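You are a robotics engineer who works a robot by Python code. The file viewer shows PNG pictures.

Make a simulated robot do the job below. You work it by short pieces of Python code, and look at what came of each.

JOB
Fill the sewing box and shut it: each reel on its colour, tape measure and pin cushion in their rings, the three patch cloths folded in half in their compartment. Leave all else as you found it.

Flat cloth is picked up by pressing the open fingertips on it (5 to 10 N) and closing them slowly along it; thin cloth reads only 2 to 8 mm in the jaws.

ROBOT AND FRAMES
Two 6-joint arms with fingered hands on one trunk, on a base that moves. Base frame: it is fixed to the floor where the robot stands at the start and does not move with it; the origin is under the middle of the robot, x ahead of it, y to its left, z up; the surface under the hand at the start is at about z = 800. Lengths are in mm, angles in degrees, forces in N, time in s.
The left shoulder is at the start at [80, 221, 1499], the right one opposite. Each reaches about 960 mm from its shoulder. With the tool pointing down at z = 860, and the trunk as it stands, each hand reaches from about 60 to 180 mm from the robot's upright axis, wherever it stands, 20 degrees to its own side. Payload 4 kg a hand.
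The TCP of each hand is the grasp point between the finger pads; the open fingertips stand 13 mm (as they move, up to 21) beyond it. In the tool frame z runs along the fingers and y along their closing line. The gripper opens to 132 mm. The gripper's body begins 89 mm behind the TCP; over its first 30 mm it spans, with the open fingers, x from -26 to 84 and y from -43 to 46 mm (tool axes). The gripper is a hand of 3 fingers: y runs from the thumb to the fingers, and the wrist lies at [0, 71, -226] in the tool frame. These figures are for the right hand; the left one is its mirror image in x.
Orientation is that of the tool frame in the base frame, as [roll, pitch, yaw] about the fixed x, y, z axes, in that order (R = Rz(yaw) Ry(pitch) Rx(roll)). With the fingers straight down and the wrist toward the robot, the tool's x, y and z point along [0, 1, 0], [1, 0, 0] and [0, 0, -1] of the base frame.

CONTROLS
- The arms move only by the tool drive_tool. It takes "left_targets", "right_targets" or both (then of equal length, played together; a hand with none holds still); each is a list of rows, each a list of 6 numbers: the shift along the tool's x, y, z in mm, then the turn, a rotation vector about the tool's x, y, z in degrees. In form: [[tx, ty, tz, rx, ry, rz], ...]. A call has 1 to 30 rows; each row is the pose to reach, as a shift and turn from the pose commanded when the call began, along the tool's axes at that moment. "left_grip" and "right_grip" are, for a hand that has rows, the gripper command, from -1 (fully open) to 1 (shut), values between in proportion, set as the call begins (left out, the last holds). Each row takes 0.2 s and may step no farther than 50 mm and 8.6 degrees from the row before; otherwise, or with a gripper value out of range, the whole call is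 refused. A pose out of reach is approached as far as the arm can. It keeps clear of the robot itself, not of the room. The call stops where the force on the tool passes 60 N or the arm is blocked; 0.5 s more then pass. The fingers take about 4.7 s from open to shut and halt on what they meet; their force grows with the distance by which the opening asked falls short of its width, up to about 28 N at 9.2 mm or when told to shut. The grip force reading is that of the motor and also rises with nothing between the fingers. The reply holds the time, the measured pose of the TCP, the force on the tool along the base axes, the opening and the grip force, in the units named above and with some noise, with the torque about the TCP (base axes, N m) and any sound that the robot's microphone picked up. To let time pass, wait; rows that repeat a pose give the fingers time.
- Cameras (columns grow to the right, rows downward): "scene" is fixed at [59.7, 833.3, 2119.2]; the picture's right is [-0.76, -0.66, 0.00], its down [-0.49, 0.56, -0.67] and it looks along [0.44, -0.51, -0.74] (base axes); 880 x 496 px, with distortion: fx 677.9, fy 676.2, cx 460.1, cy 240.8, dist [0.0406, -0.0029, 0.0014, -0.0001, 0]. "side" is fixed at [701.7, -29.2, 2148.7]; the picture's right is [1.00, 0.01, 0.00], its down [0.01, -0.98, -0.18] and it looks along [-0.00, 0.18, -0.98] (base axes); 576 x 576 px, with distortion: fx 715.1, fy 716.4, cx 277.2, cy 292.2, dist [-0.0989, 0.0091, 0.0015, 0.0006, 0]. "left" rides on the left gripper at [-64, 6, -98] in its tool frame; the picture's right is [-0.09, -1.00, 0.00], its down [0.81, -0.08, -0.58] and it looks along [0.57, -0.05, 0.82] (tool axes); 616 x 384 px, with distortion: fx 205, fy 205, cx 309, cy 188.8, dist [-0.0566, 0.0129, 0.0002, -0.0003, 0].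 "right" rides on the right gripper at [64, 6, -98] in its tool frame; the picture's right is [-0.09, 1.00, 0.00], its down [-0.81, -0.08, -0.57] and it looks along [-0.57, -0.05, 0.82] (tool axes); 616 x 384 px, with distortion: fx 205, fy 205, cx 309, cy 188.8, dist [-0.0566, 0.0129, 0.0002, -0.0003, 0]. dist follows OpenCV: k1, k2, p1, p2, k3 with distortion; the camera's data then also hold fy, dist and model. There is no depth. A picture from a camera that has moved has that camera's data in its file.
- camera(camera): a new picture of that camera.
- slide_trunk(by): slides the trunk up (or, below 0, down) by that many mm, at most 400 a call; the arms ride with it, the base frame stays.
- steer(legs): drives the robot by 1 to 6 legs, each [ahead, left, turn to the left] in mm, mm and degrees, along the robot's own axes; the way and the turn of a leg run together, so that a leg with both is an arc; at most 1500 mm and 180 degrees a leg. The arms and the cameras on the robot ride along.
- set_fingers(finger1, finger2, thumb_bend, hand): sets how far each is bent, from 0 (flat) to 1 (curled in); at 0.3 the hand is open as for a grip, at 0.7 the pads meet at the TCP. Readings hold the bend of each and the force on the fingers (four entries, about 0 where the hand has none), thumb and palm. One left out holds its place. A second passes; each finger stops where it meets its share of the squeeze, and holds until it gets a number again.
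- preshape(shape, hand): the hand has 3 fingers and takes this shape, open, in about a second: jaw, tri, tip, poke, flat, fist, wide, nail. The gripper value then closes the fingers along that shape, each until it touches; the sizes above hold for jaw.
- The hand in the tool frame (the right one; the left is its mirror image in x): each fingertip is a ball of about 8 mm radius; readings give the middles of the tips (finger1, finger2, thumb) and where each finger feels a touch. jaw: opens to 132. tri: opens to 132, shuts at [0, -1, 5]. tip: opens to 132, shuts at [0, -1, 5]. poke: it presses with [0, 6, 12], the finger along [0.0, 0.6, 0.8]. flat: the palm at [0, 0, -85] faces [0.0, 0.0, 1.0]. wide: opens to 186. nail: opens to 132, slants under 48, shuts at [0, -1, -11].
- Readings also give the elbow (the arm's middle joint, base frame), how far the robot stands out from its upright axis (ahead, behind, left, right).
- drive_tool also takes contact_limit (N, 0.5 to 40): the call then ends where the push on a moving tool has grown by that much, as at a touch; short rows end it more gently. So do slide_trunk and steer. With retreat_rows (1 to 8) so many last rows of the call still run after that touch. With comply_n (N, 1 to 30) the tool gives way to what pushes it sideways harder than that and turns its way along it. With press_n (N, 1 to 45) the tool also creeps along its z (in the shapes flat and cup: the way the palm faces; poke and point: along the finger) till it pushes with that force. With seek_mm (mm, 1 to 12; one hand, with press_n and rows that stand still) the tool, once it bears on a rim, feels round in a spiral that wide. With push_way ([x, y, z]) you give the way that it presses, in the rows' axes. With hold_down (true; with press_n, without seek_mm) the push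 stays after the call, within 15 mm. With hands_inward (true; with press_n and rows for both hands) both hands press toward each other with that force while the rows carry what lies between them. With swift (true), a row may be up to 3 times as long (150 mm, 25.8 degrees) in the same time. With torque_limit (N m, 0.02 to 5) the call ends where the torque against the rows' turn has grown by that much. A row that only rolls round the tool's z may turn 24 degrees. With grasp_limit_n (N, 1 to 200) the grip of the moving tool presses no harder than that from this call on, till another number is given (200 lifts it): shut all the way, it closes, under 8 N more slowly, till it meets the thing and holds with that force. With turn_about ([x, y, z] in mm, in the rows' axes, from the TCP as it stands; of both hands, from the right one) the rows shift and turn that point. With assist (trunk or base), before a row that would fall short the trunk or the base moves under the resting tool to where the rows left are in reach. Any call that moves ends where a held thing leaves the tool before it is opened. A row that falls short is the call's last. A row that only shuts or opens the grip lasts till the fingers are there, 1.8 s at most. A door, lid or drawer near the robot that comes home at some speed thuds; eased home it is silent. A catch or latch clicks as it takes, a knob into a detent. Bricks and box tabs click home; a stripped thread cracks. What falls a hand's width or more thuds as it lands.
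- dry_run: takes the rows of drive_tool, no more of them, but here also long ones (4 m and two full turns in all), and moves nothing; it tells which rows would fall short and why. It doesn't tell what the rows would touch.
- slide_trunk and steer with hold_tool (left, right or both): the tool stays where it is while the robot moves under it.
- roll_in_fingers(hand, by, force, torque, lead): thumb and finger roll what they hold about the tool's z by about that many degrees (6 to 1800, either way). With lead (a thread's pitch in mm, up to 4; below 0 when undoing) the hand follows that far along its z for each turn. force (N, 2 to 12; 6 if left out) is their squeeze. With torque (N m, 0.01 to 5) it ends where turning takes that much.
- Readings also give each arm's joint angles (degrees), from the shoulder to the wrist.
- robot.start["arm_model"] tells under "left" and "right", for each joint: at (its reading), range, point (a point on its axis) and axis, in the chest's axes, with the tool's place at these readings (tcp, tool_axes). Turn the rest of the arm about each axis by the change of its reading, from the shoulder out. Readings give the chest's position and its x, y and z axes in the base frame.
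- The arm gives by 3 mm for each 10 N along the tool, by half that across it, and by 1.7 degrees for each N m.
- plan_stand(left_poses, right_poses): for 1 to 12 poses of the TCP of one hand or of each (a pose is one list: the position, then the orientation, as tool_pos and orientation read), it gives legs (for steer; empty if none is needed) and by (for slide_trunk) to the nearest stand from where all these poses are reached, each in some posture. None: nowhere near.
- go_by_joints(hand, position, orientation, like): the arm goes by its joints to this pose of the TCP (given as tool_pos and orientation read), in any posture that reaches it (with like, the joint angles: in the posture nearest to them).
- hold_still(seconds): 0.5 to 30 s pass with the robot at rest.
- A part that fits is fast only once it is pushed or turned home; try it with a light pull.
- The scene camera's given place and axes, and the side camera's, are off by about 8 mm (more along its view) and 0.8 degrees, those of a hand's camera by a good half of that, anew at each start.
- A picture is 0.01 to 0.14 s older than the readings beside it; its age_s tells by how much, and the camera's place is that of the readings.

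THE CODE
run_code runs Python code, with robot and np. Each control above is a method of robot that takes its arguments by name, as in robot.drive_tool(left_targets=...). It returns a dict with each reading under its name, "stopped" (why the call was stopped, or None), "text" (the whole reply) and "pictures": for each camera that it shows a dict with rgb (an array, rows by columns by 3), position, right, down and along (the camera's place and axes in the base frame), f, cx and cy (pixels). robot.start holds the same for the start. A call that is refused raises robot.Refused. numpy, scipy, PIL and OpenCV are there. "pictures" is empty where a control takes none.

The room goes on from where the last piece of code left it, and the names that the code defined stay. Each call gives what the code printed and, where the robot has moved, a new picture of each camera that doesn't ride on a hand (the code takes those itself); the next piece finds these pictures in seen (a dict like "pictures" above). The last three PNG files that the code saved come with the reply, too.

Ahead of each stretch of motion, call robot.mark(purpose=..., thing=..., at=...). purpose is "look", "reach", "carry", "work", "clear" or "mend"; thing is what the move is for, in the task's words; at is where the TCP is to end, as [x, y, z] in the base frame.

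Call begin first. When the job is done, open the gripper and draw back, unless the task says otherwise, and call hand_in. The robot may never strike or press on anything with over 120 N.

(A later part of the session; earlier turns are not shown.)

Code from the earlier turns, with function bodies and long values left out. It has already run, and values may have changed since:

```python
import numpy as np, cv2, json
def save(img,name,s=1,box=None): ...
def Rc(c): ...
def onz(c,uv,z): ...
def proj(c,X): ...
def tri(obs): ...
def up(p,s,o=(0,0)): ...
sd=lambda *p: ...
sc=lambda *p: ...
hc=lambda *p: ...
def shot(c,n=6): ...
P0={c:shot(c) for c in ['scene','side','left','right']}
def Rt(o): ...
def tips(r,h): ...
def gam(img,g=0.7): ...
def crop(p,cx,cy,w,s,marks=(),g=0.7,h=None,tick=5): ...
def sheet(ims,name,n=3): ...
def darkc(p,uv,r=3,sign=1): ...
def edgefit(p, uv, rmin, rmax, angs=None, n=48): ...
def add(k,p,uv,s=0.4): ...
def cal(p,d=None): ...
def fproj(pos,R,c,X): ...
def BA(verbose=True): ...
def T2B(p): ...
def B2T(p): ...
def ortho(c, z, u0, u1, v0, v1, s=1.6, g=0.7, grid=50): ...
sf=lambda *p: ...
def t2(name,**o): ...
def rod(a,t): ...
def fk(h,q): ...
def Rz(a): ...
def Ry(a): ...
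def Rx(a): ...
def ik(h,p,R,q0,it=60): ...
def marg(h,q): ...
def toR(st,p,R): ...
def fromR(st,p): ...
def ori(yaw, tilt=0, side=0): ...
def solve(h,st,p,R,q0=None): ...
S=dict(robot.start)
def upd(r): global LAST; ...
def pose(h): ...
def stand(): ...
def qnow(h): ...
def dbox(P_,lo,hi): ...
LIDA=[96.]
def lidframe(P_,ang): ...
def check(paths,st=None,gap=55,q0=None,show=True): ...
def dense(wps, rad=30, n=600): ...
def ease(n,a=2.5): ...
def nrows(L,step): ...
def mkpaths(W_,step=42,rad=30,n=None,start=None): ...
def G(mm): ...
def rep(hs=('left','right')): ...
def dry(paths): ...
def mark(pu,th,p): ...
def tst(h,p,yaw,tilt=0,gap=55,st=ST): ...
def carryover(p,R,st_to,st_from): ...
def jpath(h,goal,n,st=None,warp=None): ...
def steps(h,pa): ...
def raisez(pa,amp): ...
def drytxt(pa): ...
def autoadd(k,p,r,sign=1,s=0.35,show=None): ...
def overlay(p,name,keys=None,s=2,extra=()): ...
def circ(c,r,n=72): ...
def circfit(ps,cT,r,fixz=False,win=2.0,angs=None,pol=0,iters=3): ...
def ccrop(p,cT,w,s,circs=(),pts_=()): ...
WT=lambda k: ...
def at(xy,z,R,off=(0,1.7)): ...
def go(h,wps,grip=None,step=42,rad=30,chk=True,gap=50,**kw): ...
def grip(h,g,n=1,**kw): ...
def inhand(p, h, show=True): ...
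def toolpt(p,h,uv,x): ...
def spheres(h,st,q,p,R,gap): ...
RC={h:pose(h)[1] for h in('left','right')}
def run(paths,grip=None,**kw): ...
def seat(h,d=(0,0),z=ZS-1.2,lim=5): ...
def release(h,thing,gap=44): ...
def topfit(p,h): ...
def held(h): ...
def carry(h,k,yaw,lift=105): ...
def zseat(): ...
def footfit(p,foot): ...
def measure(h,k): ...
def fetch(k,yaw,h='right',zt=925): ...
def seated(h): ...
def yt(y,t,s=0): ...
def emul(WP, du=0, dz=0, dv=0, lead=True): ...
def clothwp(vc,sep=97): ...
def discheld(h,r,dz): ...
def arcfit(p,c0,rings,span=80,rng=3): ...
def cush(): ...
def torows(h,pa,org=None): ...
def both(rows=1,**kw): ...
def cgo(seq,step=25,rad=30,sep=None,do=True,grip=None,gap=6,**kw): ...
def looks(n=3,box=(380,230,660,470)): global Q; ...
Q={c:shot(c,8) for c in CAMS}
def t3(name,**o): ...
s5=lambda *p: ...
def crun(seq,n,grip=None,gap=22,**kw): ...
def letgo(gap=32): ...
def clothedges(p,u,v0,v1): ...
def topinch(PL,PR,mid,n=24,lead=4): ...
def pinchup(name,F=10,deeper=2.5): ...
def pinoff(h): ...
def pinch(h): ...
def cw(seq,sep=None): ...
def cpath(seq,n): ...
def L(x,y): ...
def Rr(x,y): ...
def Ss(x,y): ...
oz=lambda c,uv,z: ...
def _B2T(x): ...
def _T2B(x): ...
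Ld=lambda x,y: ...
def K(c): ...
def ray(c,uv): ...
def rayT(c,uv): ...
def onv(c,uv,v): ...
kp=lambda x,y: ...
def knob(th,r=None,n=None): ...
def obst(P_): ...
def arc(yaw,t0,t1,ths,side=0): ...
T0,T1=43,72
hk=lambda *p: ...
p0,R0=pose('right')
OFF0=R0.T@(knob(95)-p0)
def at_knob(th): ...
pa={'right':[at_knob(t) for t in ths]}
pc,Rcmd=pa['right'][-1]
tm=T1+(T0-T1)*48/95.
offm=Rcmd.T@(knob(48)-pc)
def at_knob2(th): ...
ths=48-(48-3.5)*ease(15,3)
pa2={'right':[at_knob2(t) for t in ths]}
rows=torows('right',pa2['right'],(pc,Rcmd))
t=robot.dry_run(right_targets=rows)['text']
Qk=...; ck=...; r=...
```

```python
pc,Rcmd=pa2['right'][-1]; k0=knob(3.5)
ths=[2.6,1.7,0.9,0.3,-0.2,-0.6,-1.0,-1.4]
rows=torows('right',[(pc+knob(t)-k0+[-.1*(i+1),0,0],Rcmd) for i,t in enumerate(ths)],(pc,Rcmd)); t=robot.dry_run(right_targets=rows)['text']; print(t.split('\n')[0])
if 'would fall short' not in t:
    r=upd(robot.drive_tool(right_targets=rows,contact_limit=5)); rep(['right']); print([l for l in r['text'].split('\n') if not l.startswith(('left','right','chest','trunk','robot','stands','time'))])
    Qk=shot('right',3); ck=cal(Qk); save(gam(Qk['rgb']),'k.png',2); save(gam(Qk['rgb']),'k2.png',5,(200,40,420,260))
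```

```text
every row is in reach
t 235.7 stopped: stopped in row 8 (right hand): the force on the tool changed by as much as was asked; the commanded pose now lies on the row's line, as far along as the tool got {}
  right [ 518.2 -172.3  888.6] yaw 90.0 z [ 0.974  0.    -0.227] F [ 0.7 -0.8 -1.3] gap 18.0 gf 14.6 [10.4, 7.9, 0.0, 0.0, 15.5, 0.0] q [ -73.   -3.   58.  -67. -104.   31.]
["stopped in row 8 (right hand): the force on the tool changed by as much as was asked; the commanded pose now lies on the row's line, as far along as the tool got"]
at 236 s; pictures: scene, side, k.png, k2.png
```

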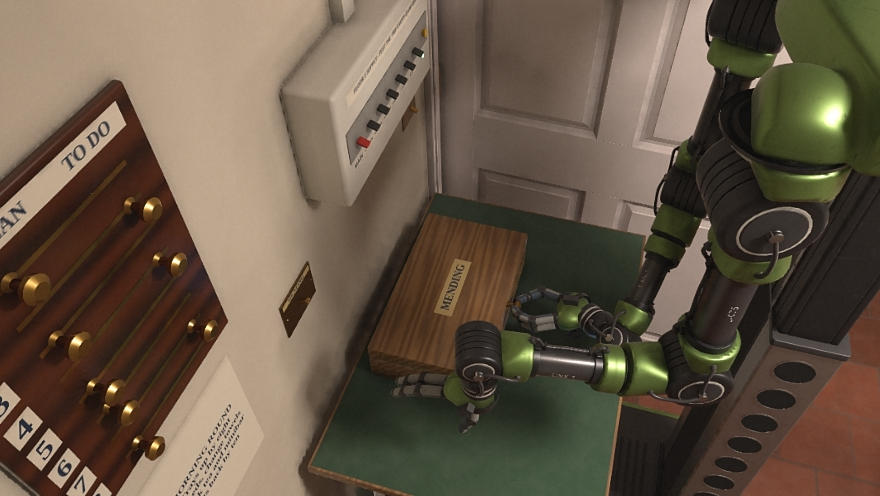

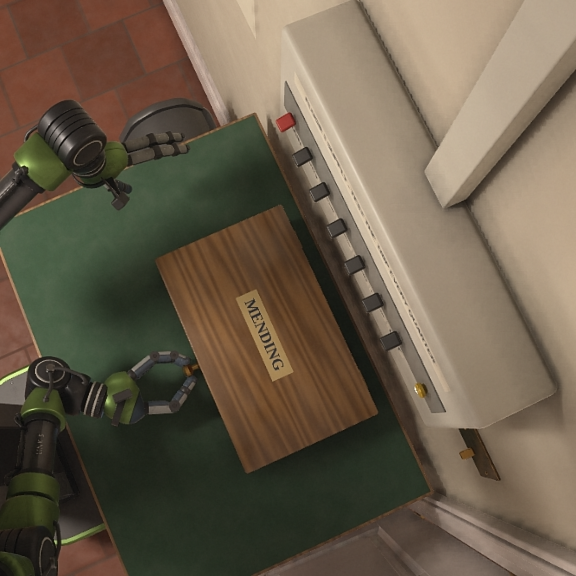

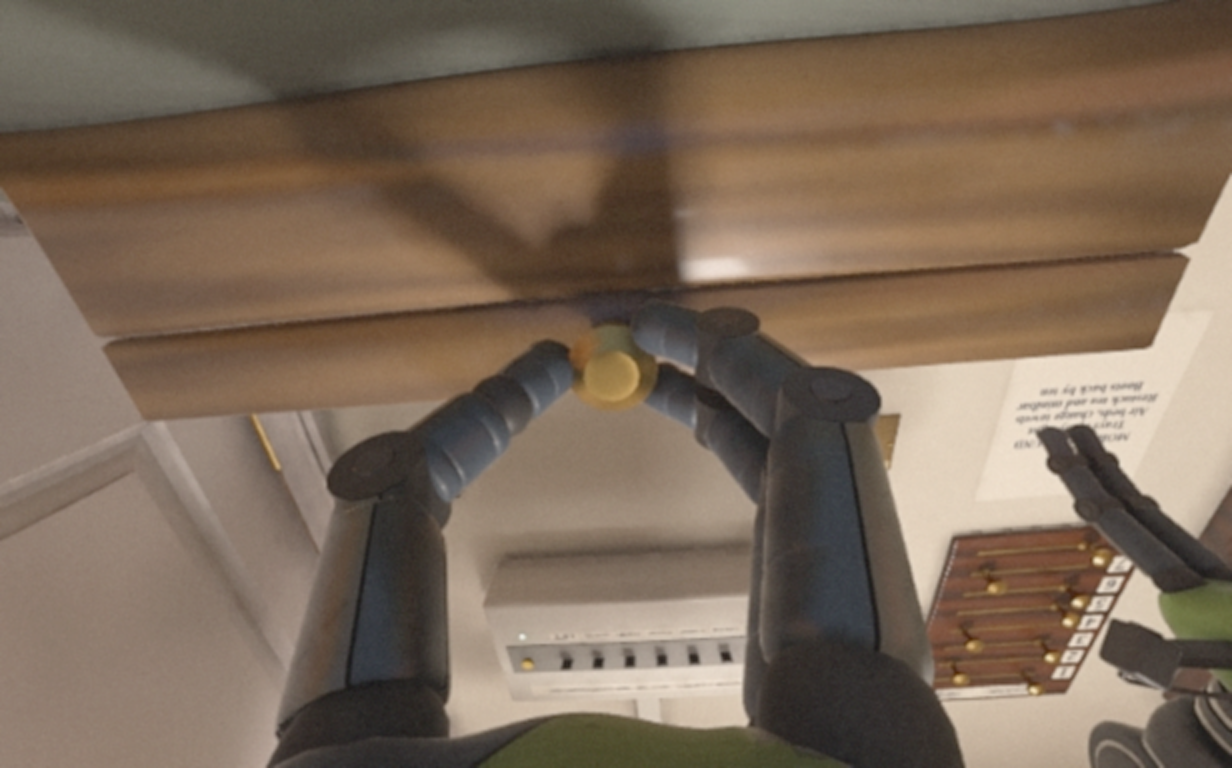

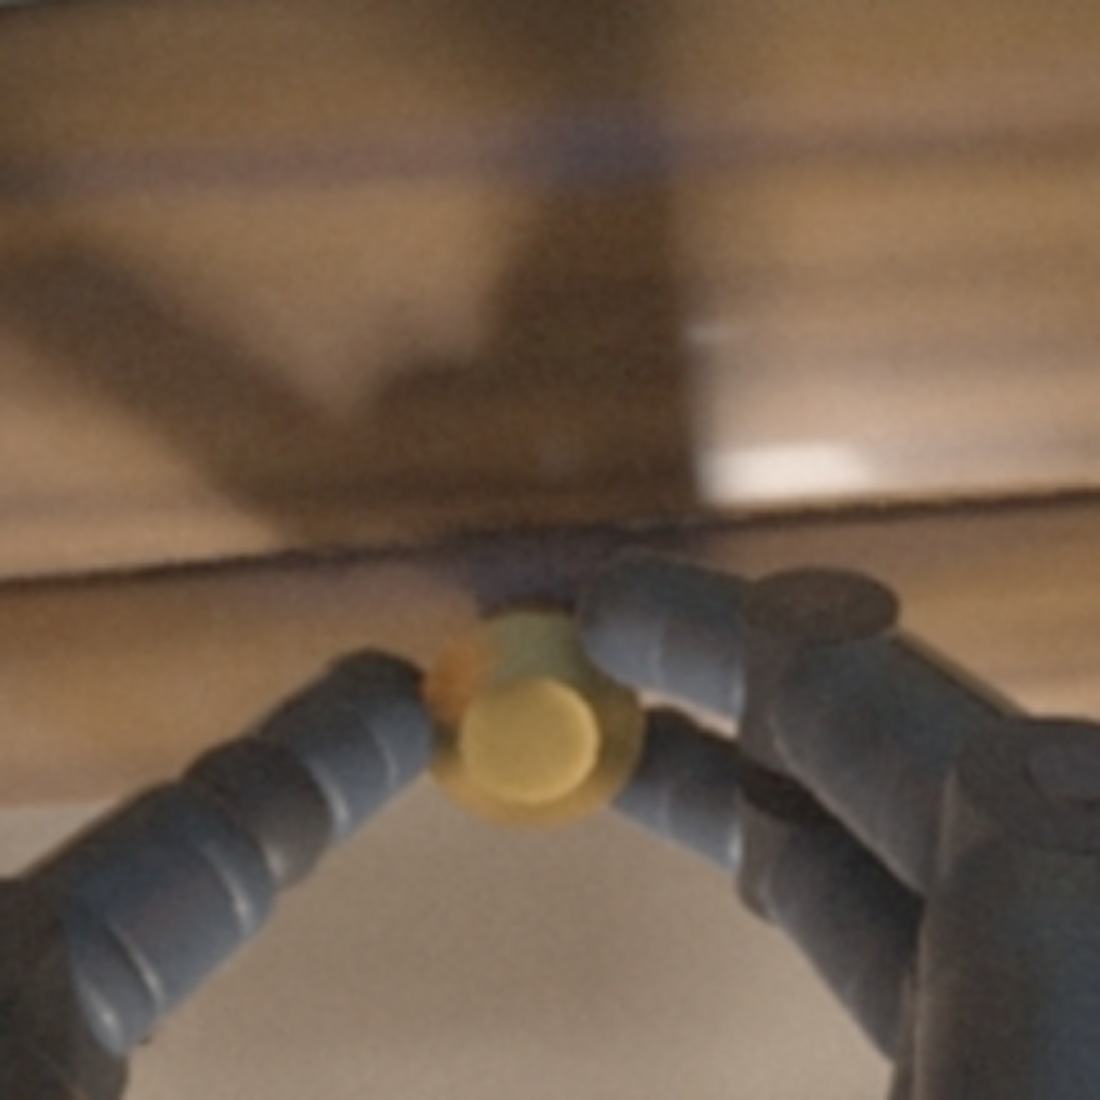

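```python
LIDA[0]=-.3; p0,R0=pose('right'); RC['right']=R0
for end,te in[((450,-215,985),62),((460,-205,985),60),((465,-195,975),62),((470,-180,970),62)]:
    pb=mkpaths({'right':[(p0-R0[:,2]*32,R0),(np.array(end,float),ori(90,te))]},step=22,rad=25)
    pb['right']=[(p0,R0)]*3+pb['right']
    check(pb,gap=50); t=drytxt(pb); print(end,te,t.split('\n')[0] if 'would' not in t else t)
    if 'would fall short' not in t: break
if 'would fall short' not in t:
    mark('clear','lid knob of the sewing box',end)
    r=run(pb,{'right':-1},grasp_limit_n=200); print([l for l in r['text'].split('\n') if not l.startswith(('left','right','chest','trunk','robot','stands','time'))])
    looks(3,(300,160,660,470))
    a=np.hstack([gam(P0['side']['rgb']),gam(Q['side']['rgb'])]); save(a,'cmp.png',1.5)
```

```text
right rows 12 noIK [] margin [ 25.  43.  44.  97.  -4. 140.] maxdq 8 q [ -82.  -23.  103.  -59. -119.    6.] {'table': (29, 2, 17), 'lid': (12, 2, 23), 'knob': (9, 3, 23), 'box': (19, 2, 19)}
 arm-arm 118 10
(450, -215, 985) 62 right hand would fall short: row 10, 11, 12 (row 10: joint 5 at its end (1 is at the shoulder); short by 11.0 mm and 1.0 degrees; no clear posture reaches the last pose from here; it does with the base 0.0 mm ahead and 100.0 to the left; it does with the tool turned by [0.0, 12.0, 9.0] degrees about the base axes; with assist the robot looks for a place from which the rows are in reach)
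right fingertips at the last pose, as now bent (base frame): [[490.0, 6.0, 973.0], [502.0, 13.0, 993.0], [509.0, -22.0, 983.0]]
right rows 11 noIK [] margin [ 27.  45.  43.  97.  -3. 140.] maxdq 10 q [ -79.  -21.  104.  -60. -118.    2.] {'table': (29, 2, 17), 'lid': (12, 2, 23), 'knob': (9, 3, 23), 'box': (19, 2, 19)}
 arm-arm 112 10
(460, -205, 985) 60 right hand would fall short: row 10, 11 (row 10: joint 5 at its end (1 is at the shoulder); short by 9.0 mm and 1.0 degrees; no clear posture reaches the last pose from here; it does with the base 0.0 mm ahead and 100.0 to the left; it does with the tool turned by [0.0, 12.0, 9.0] degrees about the base axes; with assist the robot looks for a place from which the rows are in reach)
right fingertips at the last pose, as now bent (base frame): [[495.0, 19.0, 973.0], [507.0, 26.0, 992.0], [514.0, -9.0, 983.0]]
right rows 11 noIK [] margin [ 27.  47.  48.  97.  -2. 140.] maxdq 9 q [ -80.  -19.   99.  -60. -117.    5.] {'table': (29, 2, 17), 'lid': (12, 2, 23), 'knob': (9, 3, 23), 'box': (19, 2, 19)}
 arm-arm 108 10
(465, -195, 975) 62 every row is in reach
  miss right [ 2.8 -0.1 -0.3] [0.19 0.4  0.05]
t 240.1 stopped: None {}
  right [ 467.8 -195.1  974.7] yaw 90.1 z [ 0.88   0.002 -0.476] F [ 0.9  0.7 -0.8] gap 130.8 gf 0.1 [0.1, 0.1, 0.0, 0.0, 0.1, 0.1] q [ -78.  -19.   99.  -61. -115.    4.]
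[]
at 240 s; pictures: scene, side, hands.png, scene.png, cmp.png
```

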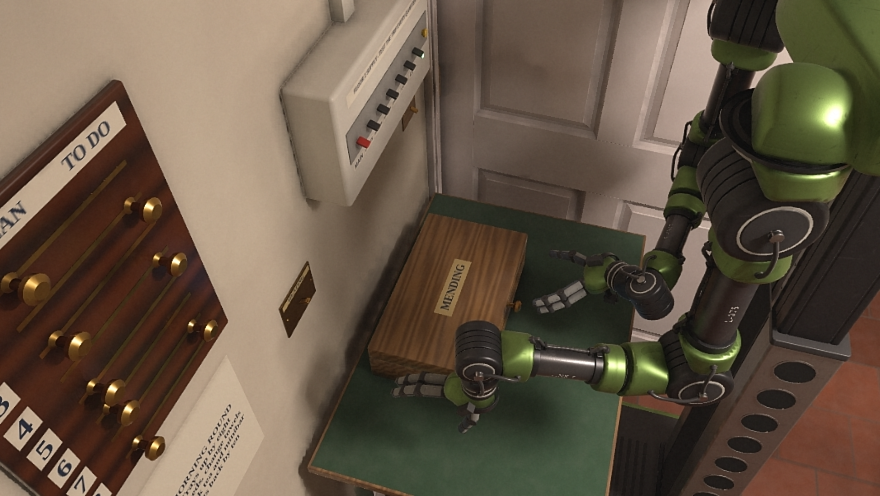

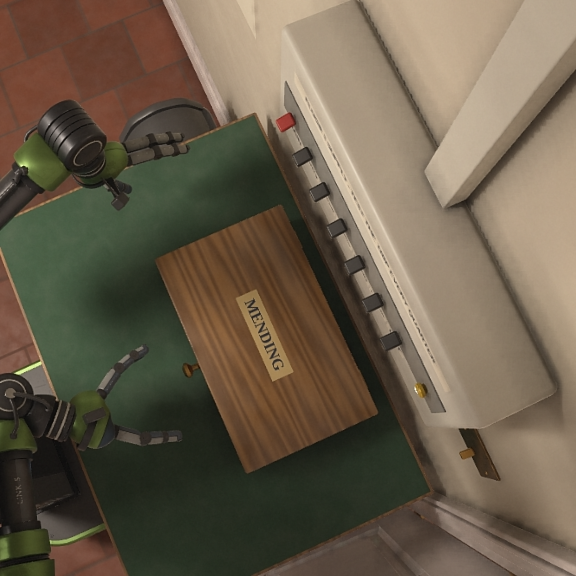

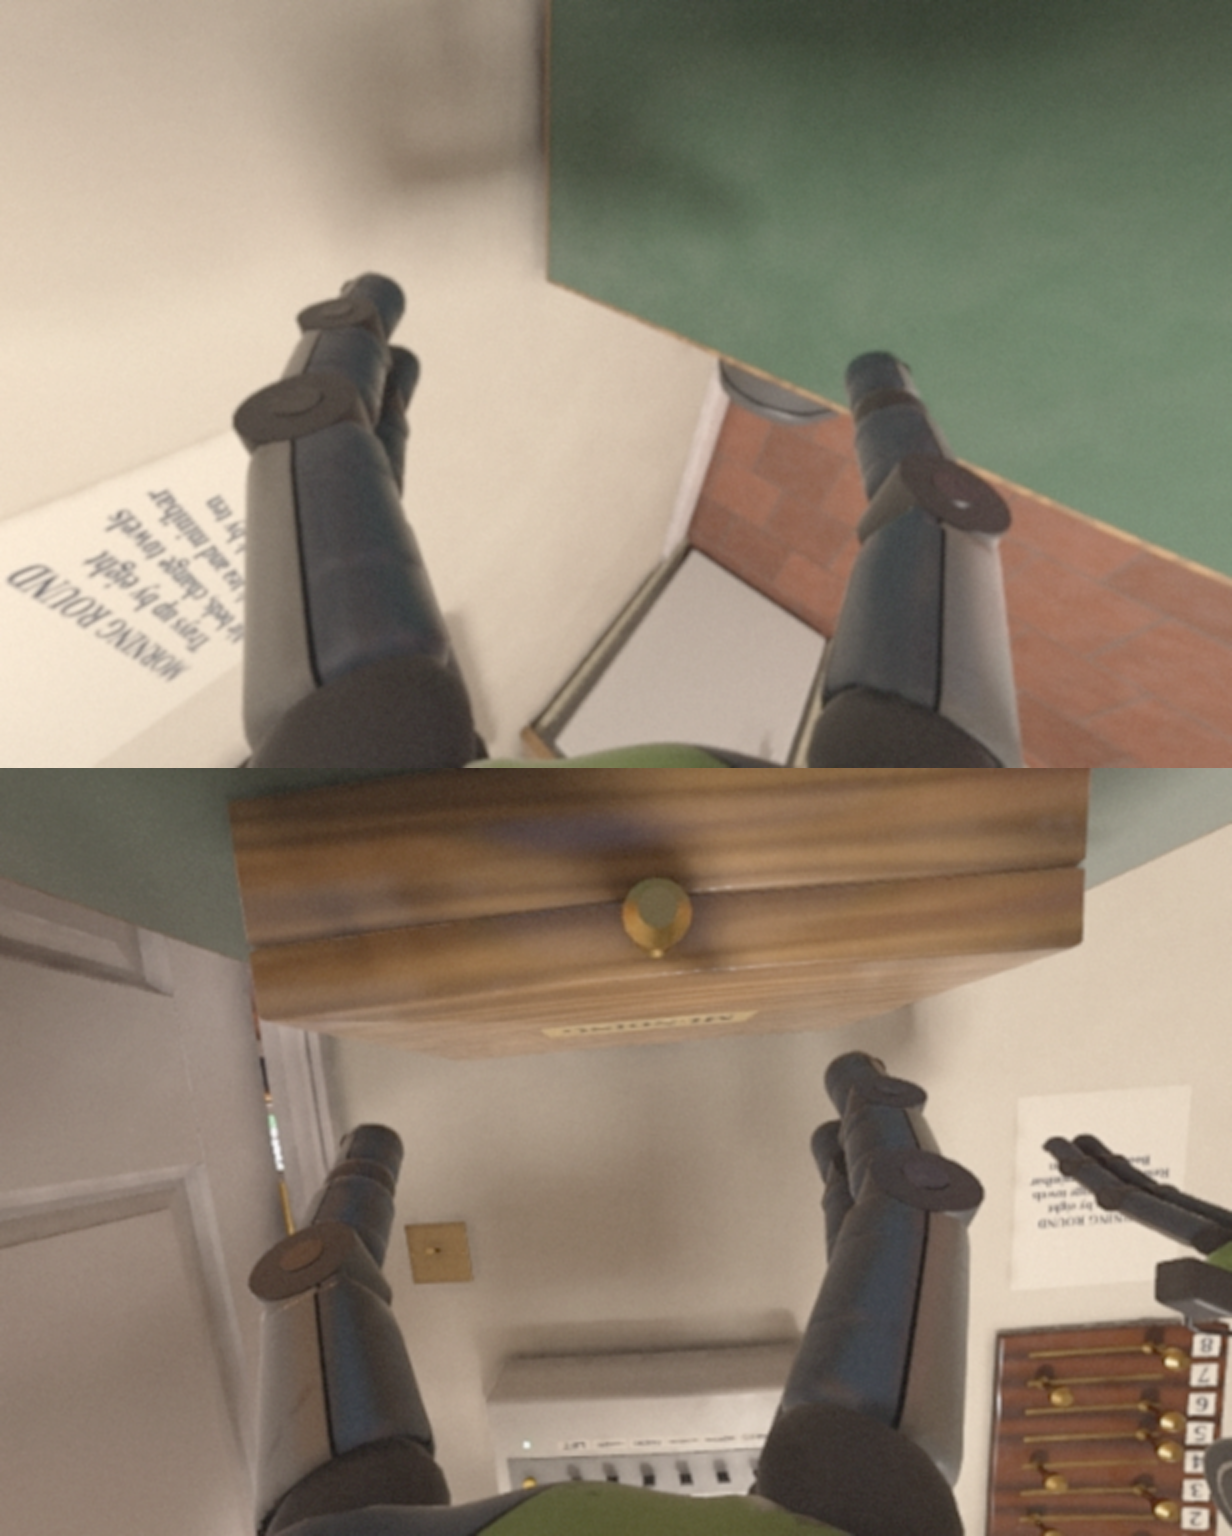

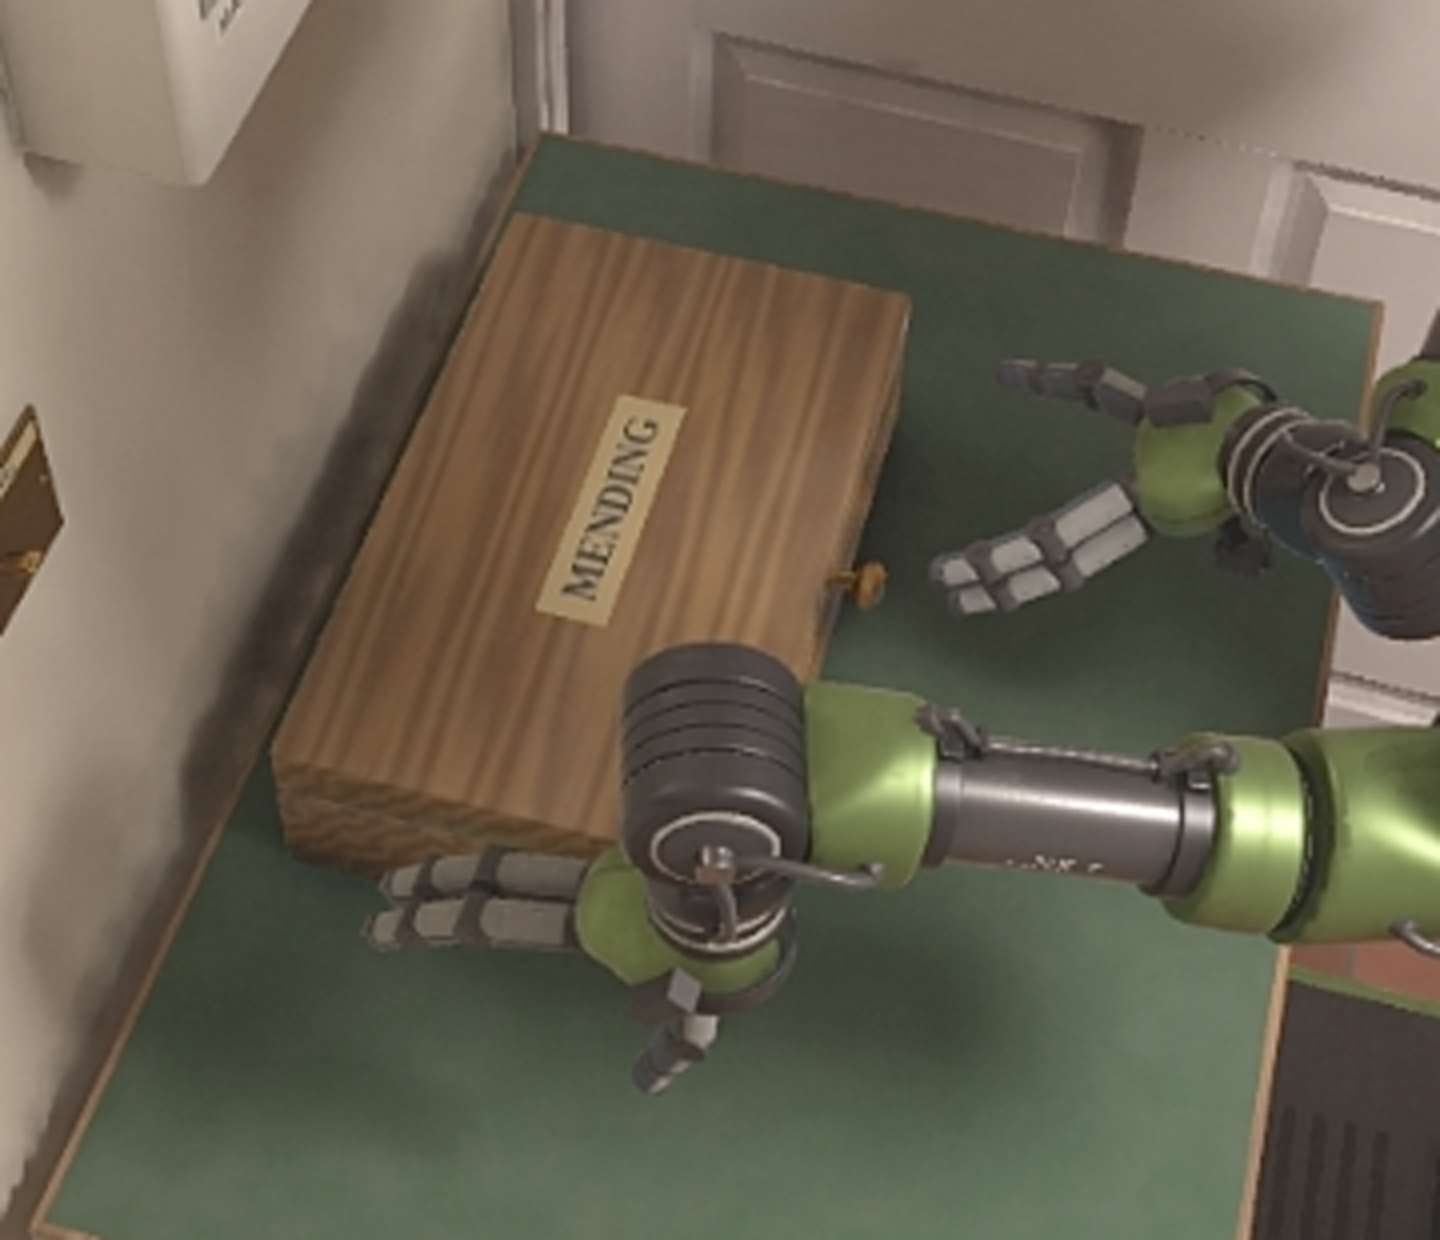

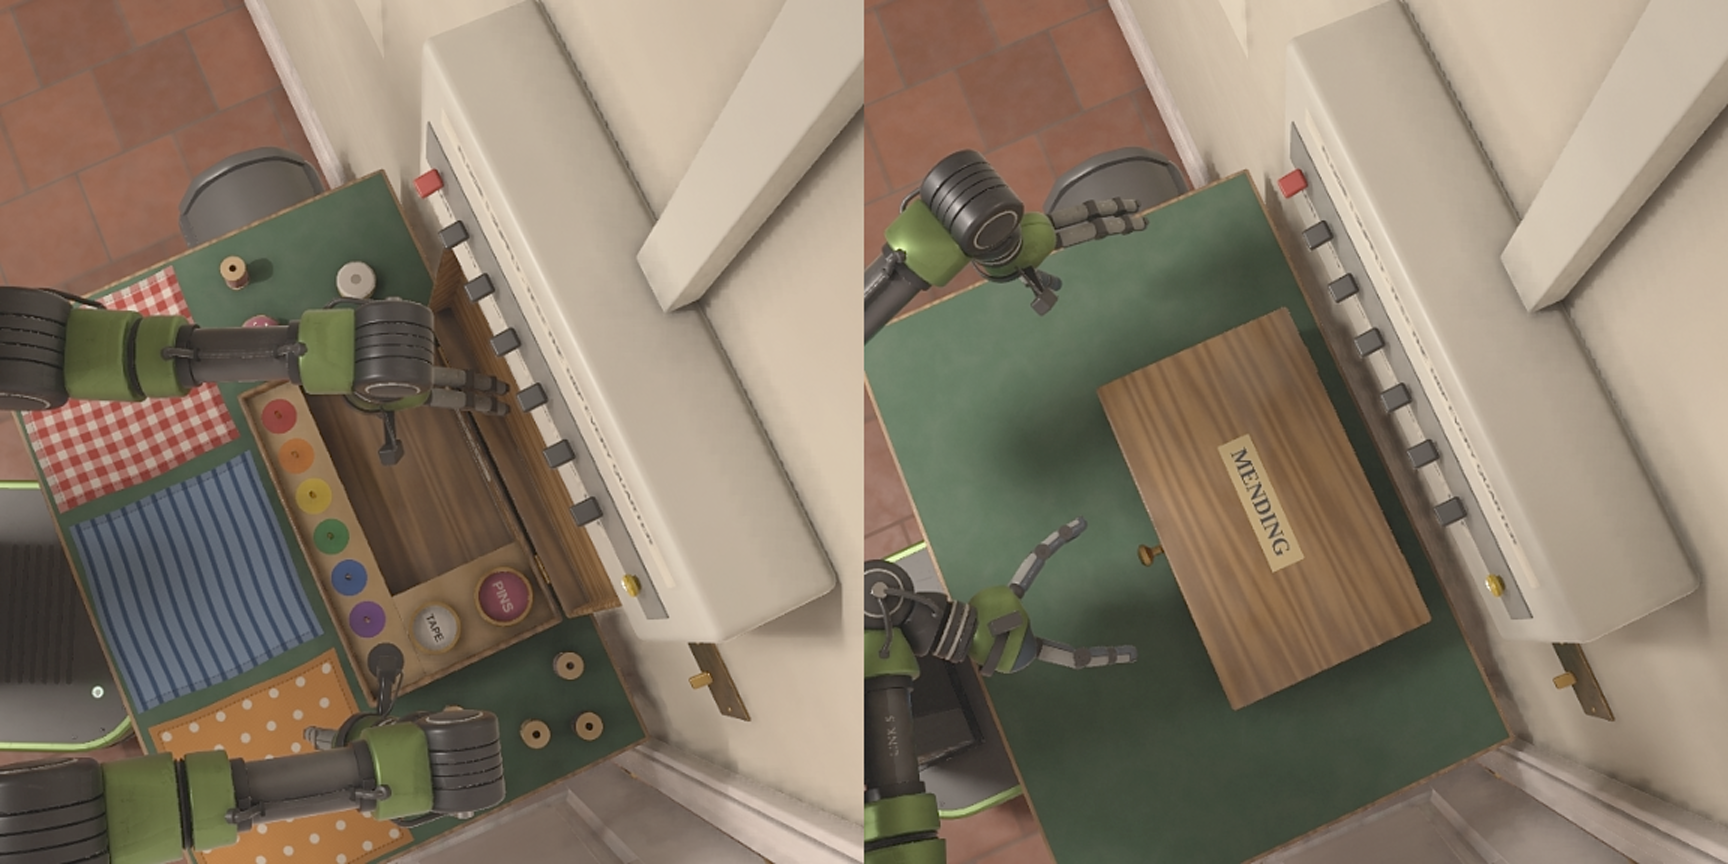

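Request:
hand_in()

```text
Handed in.
```

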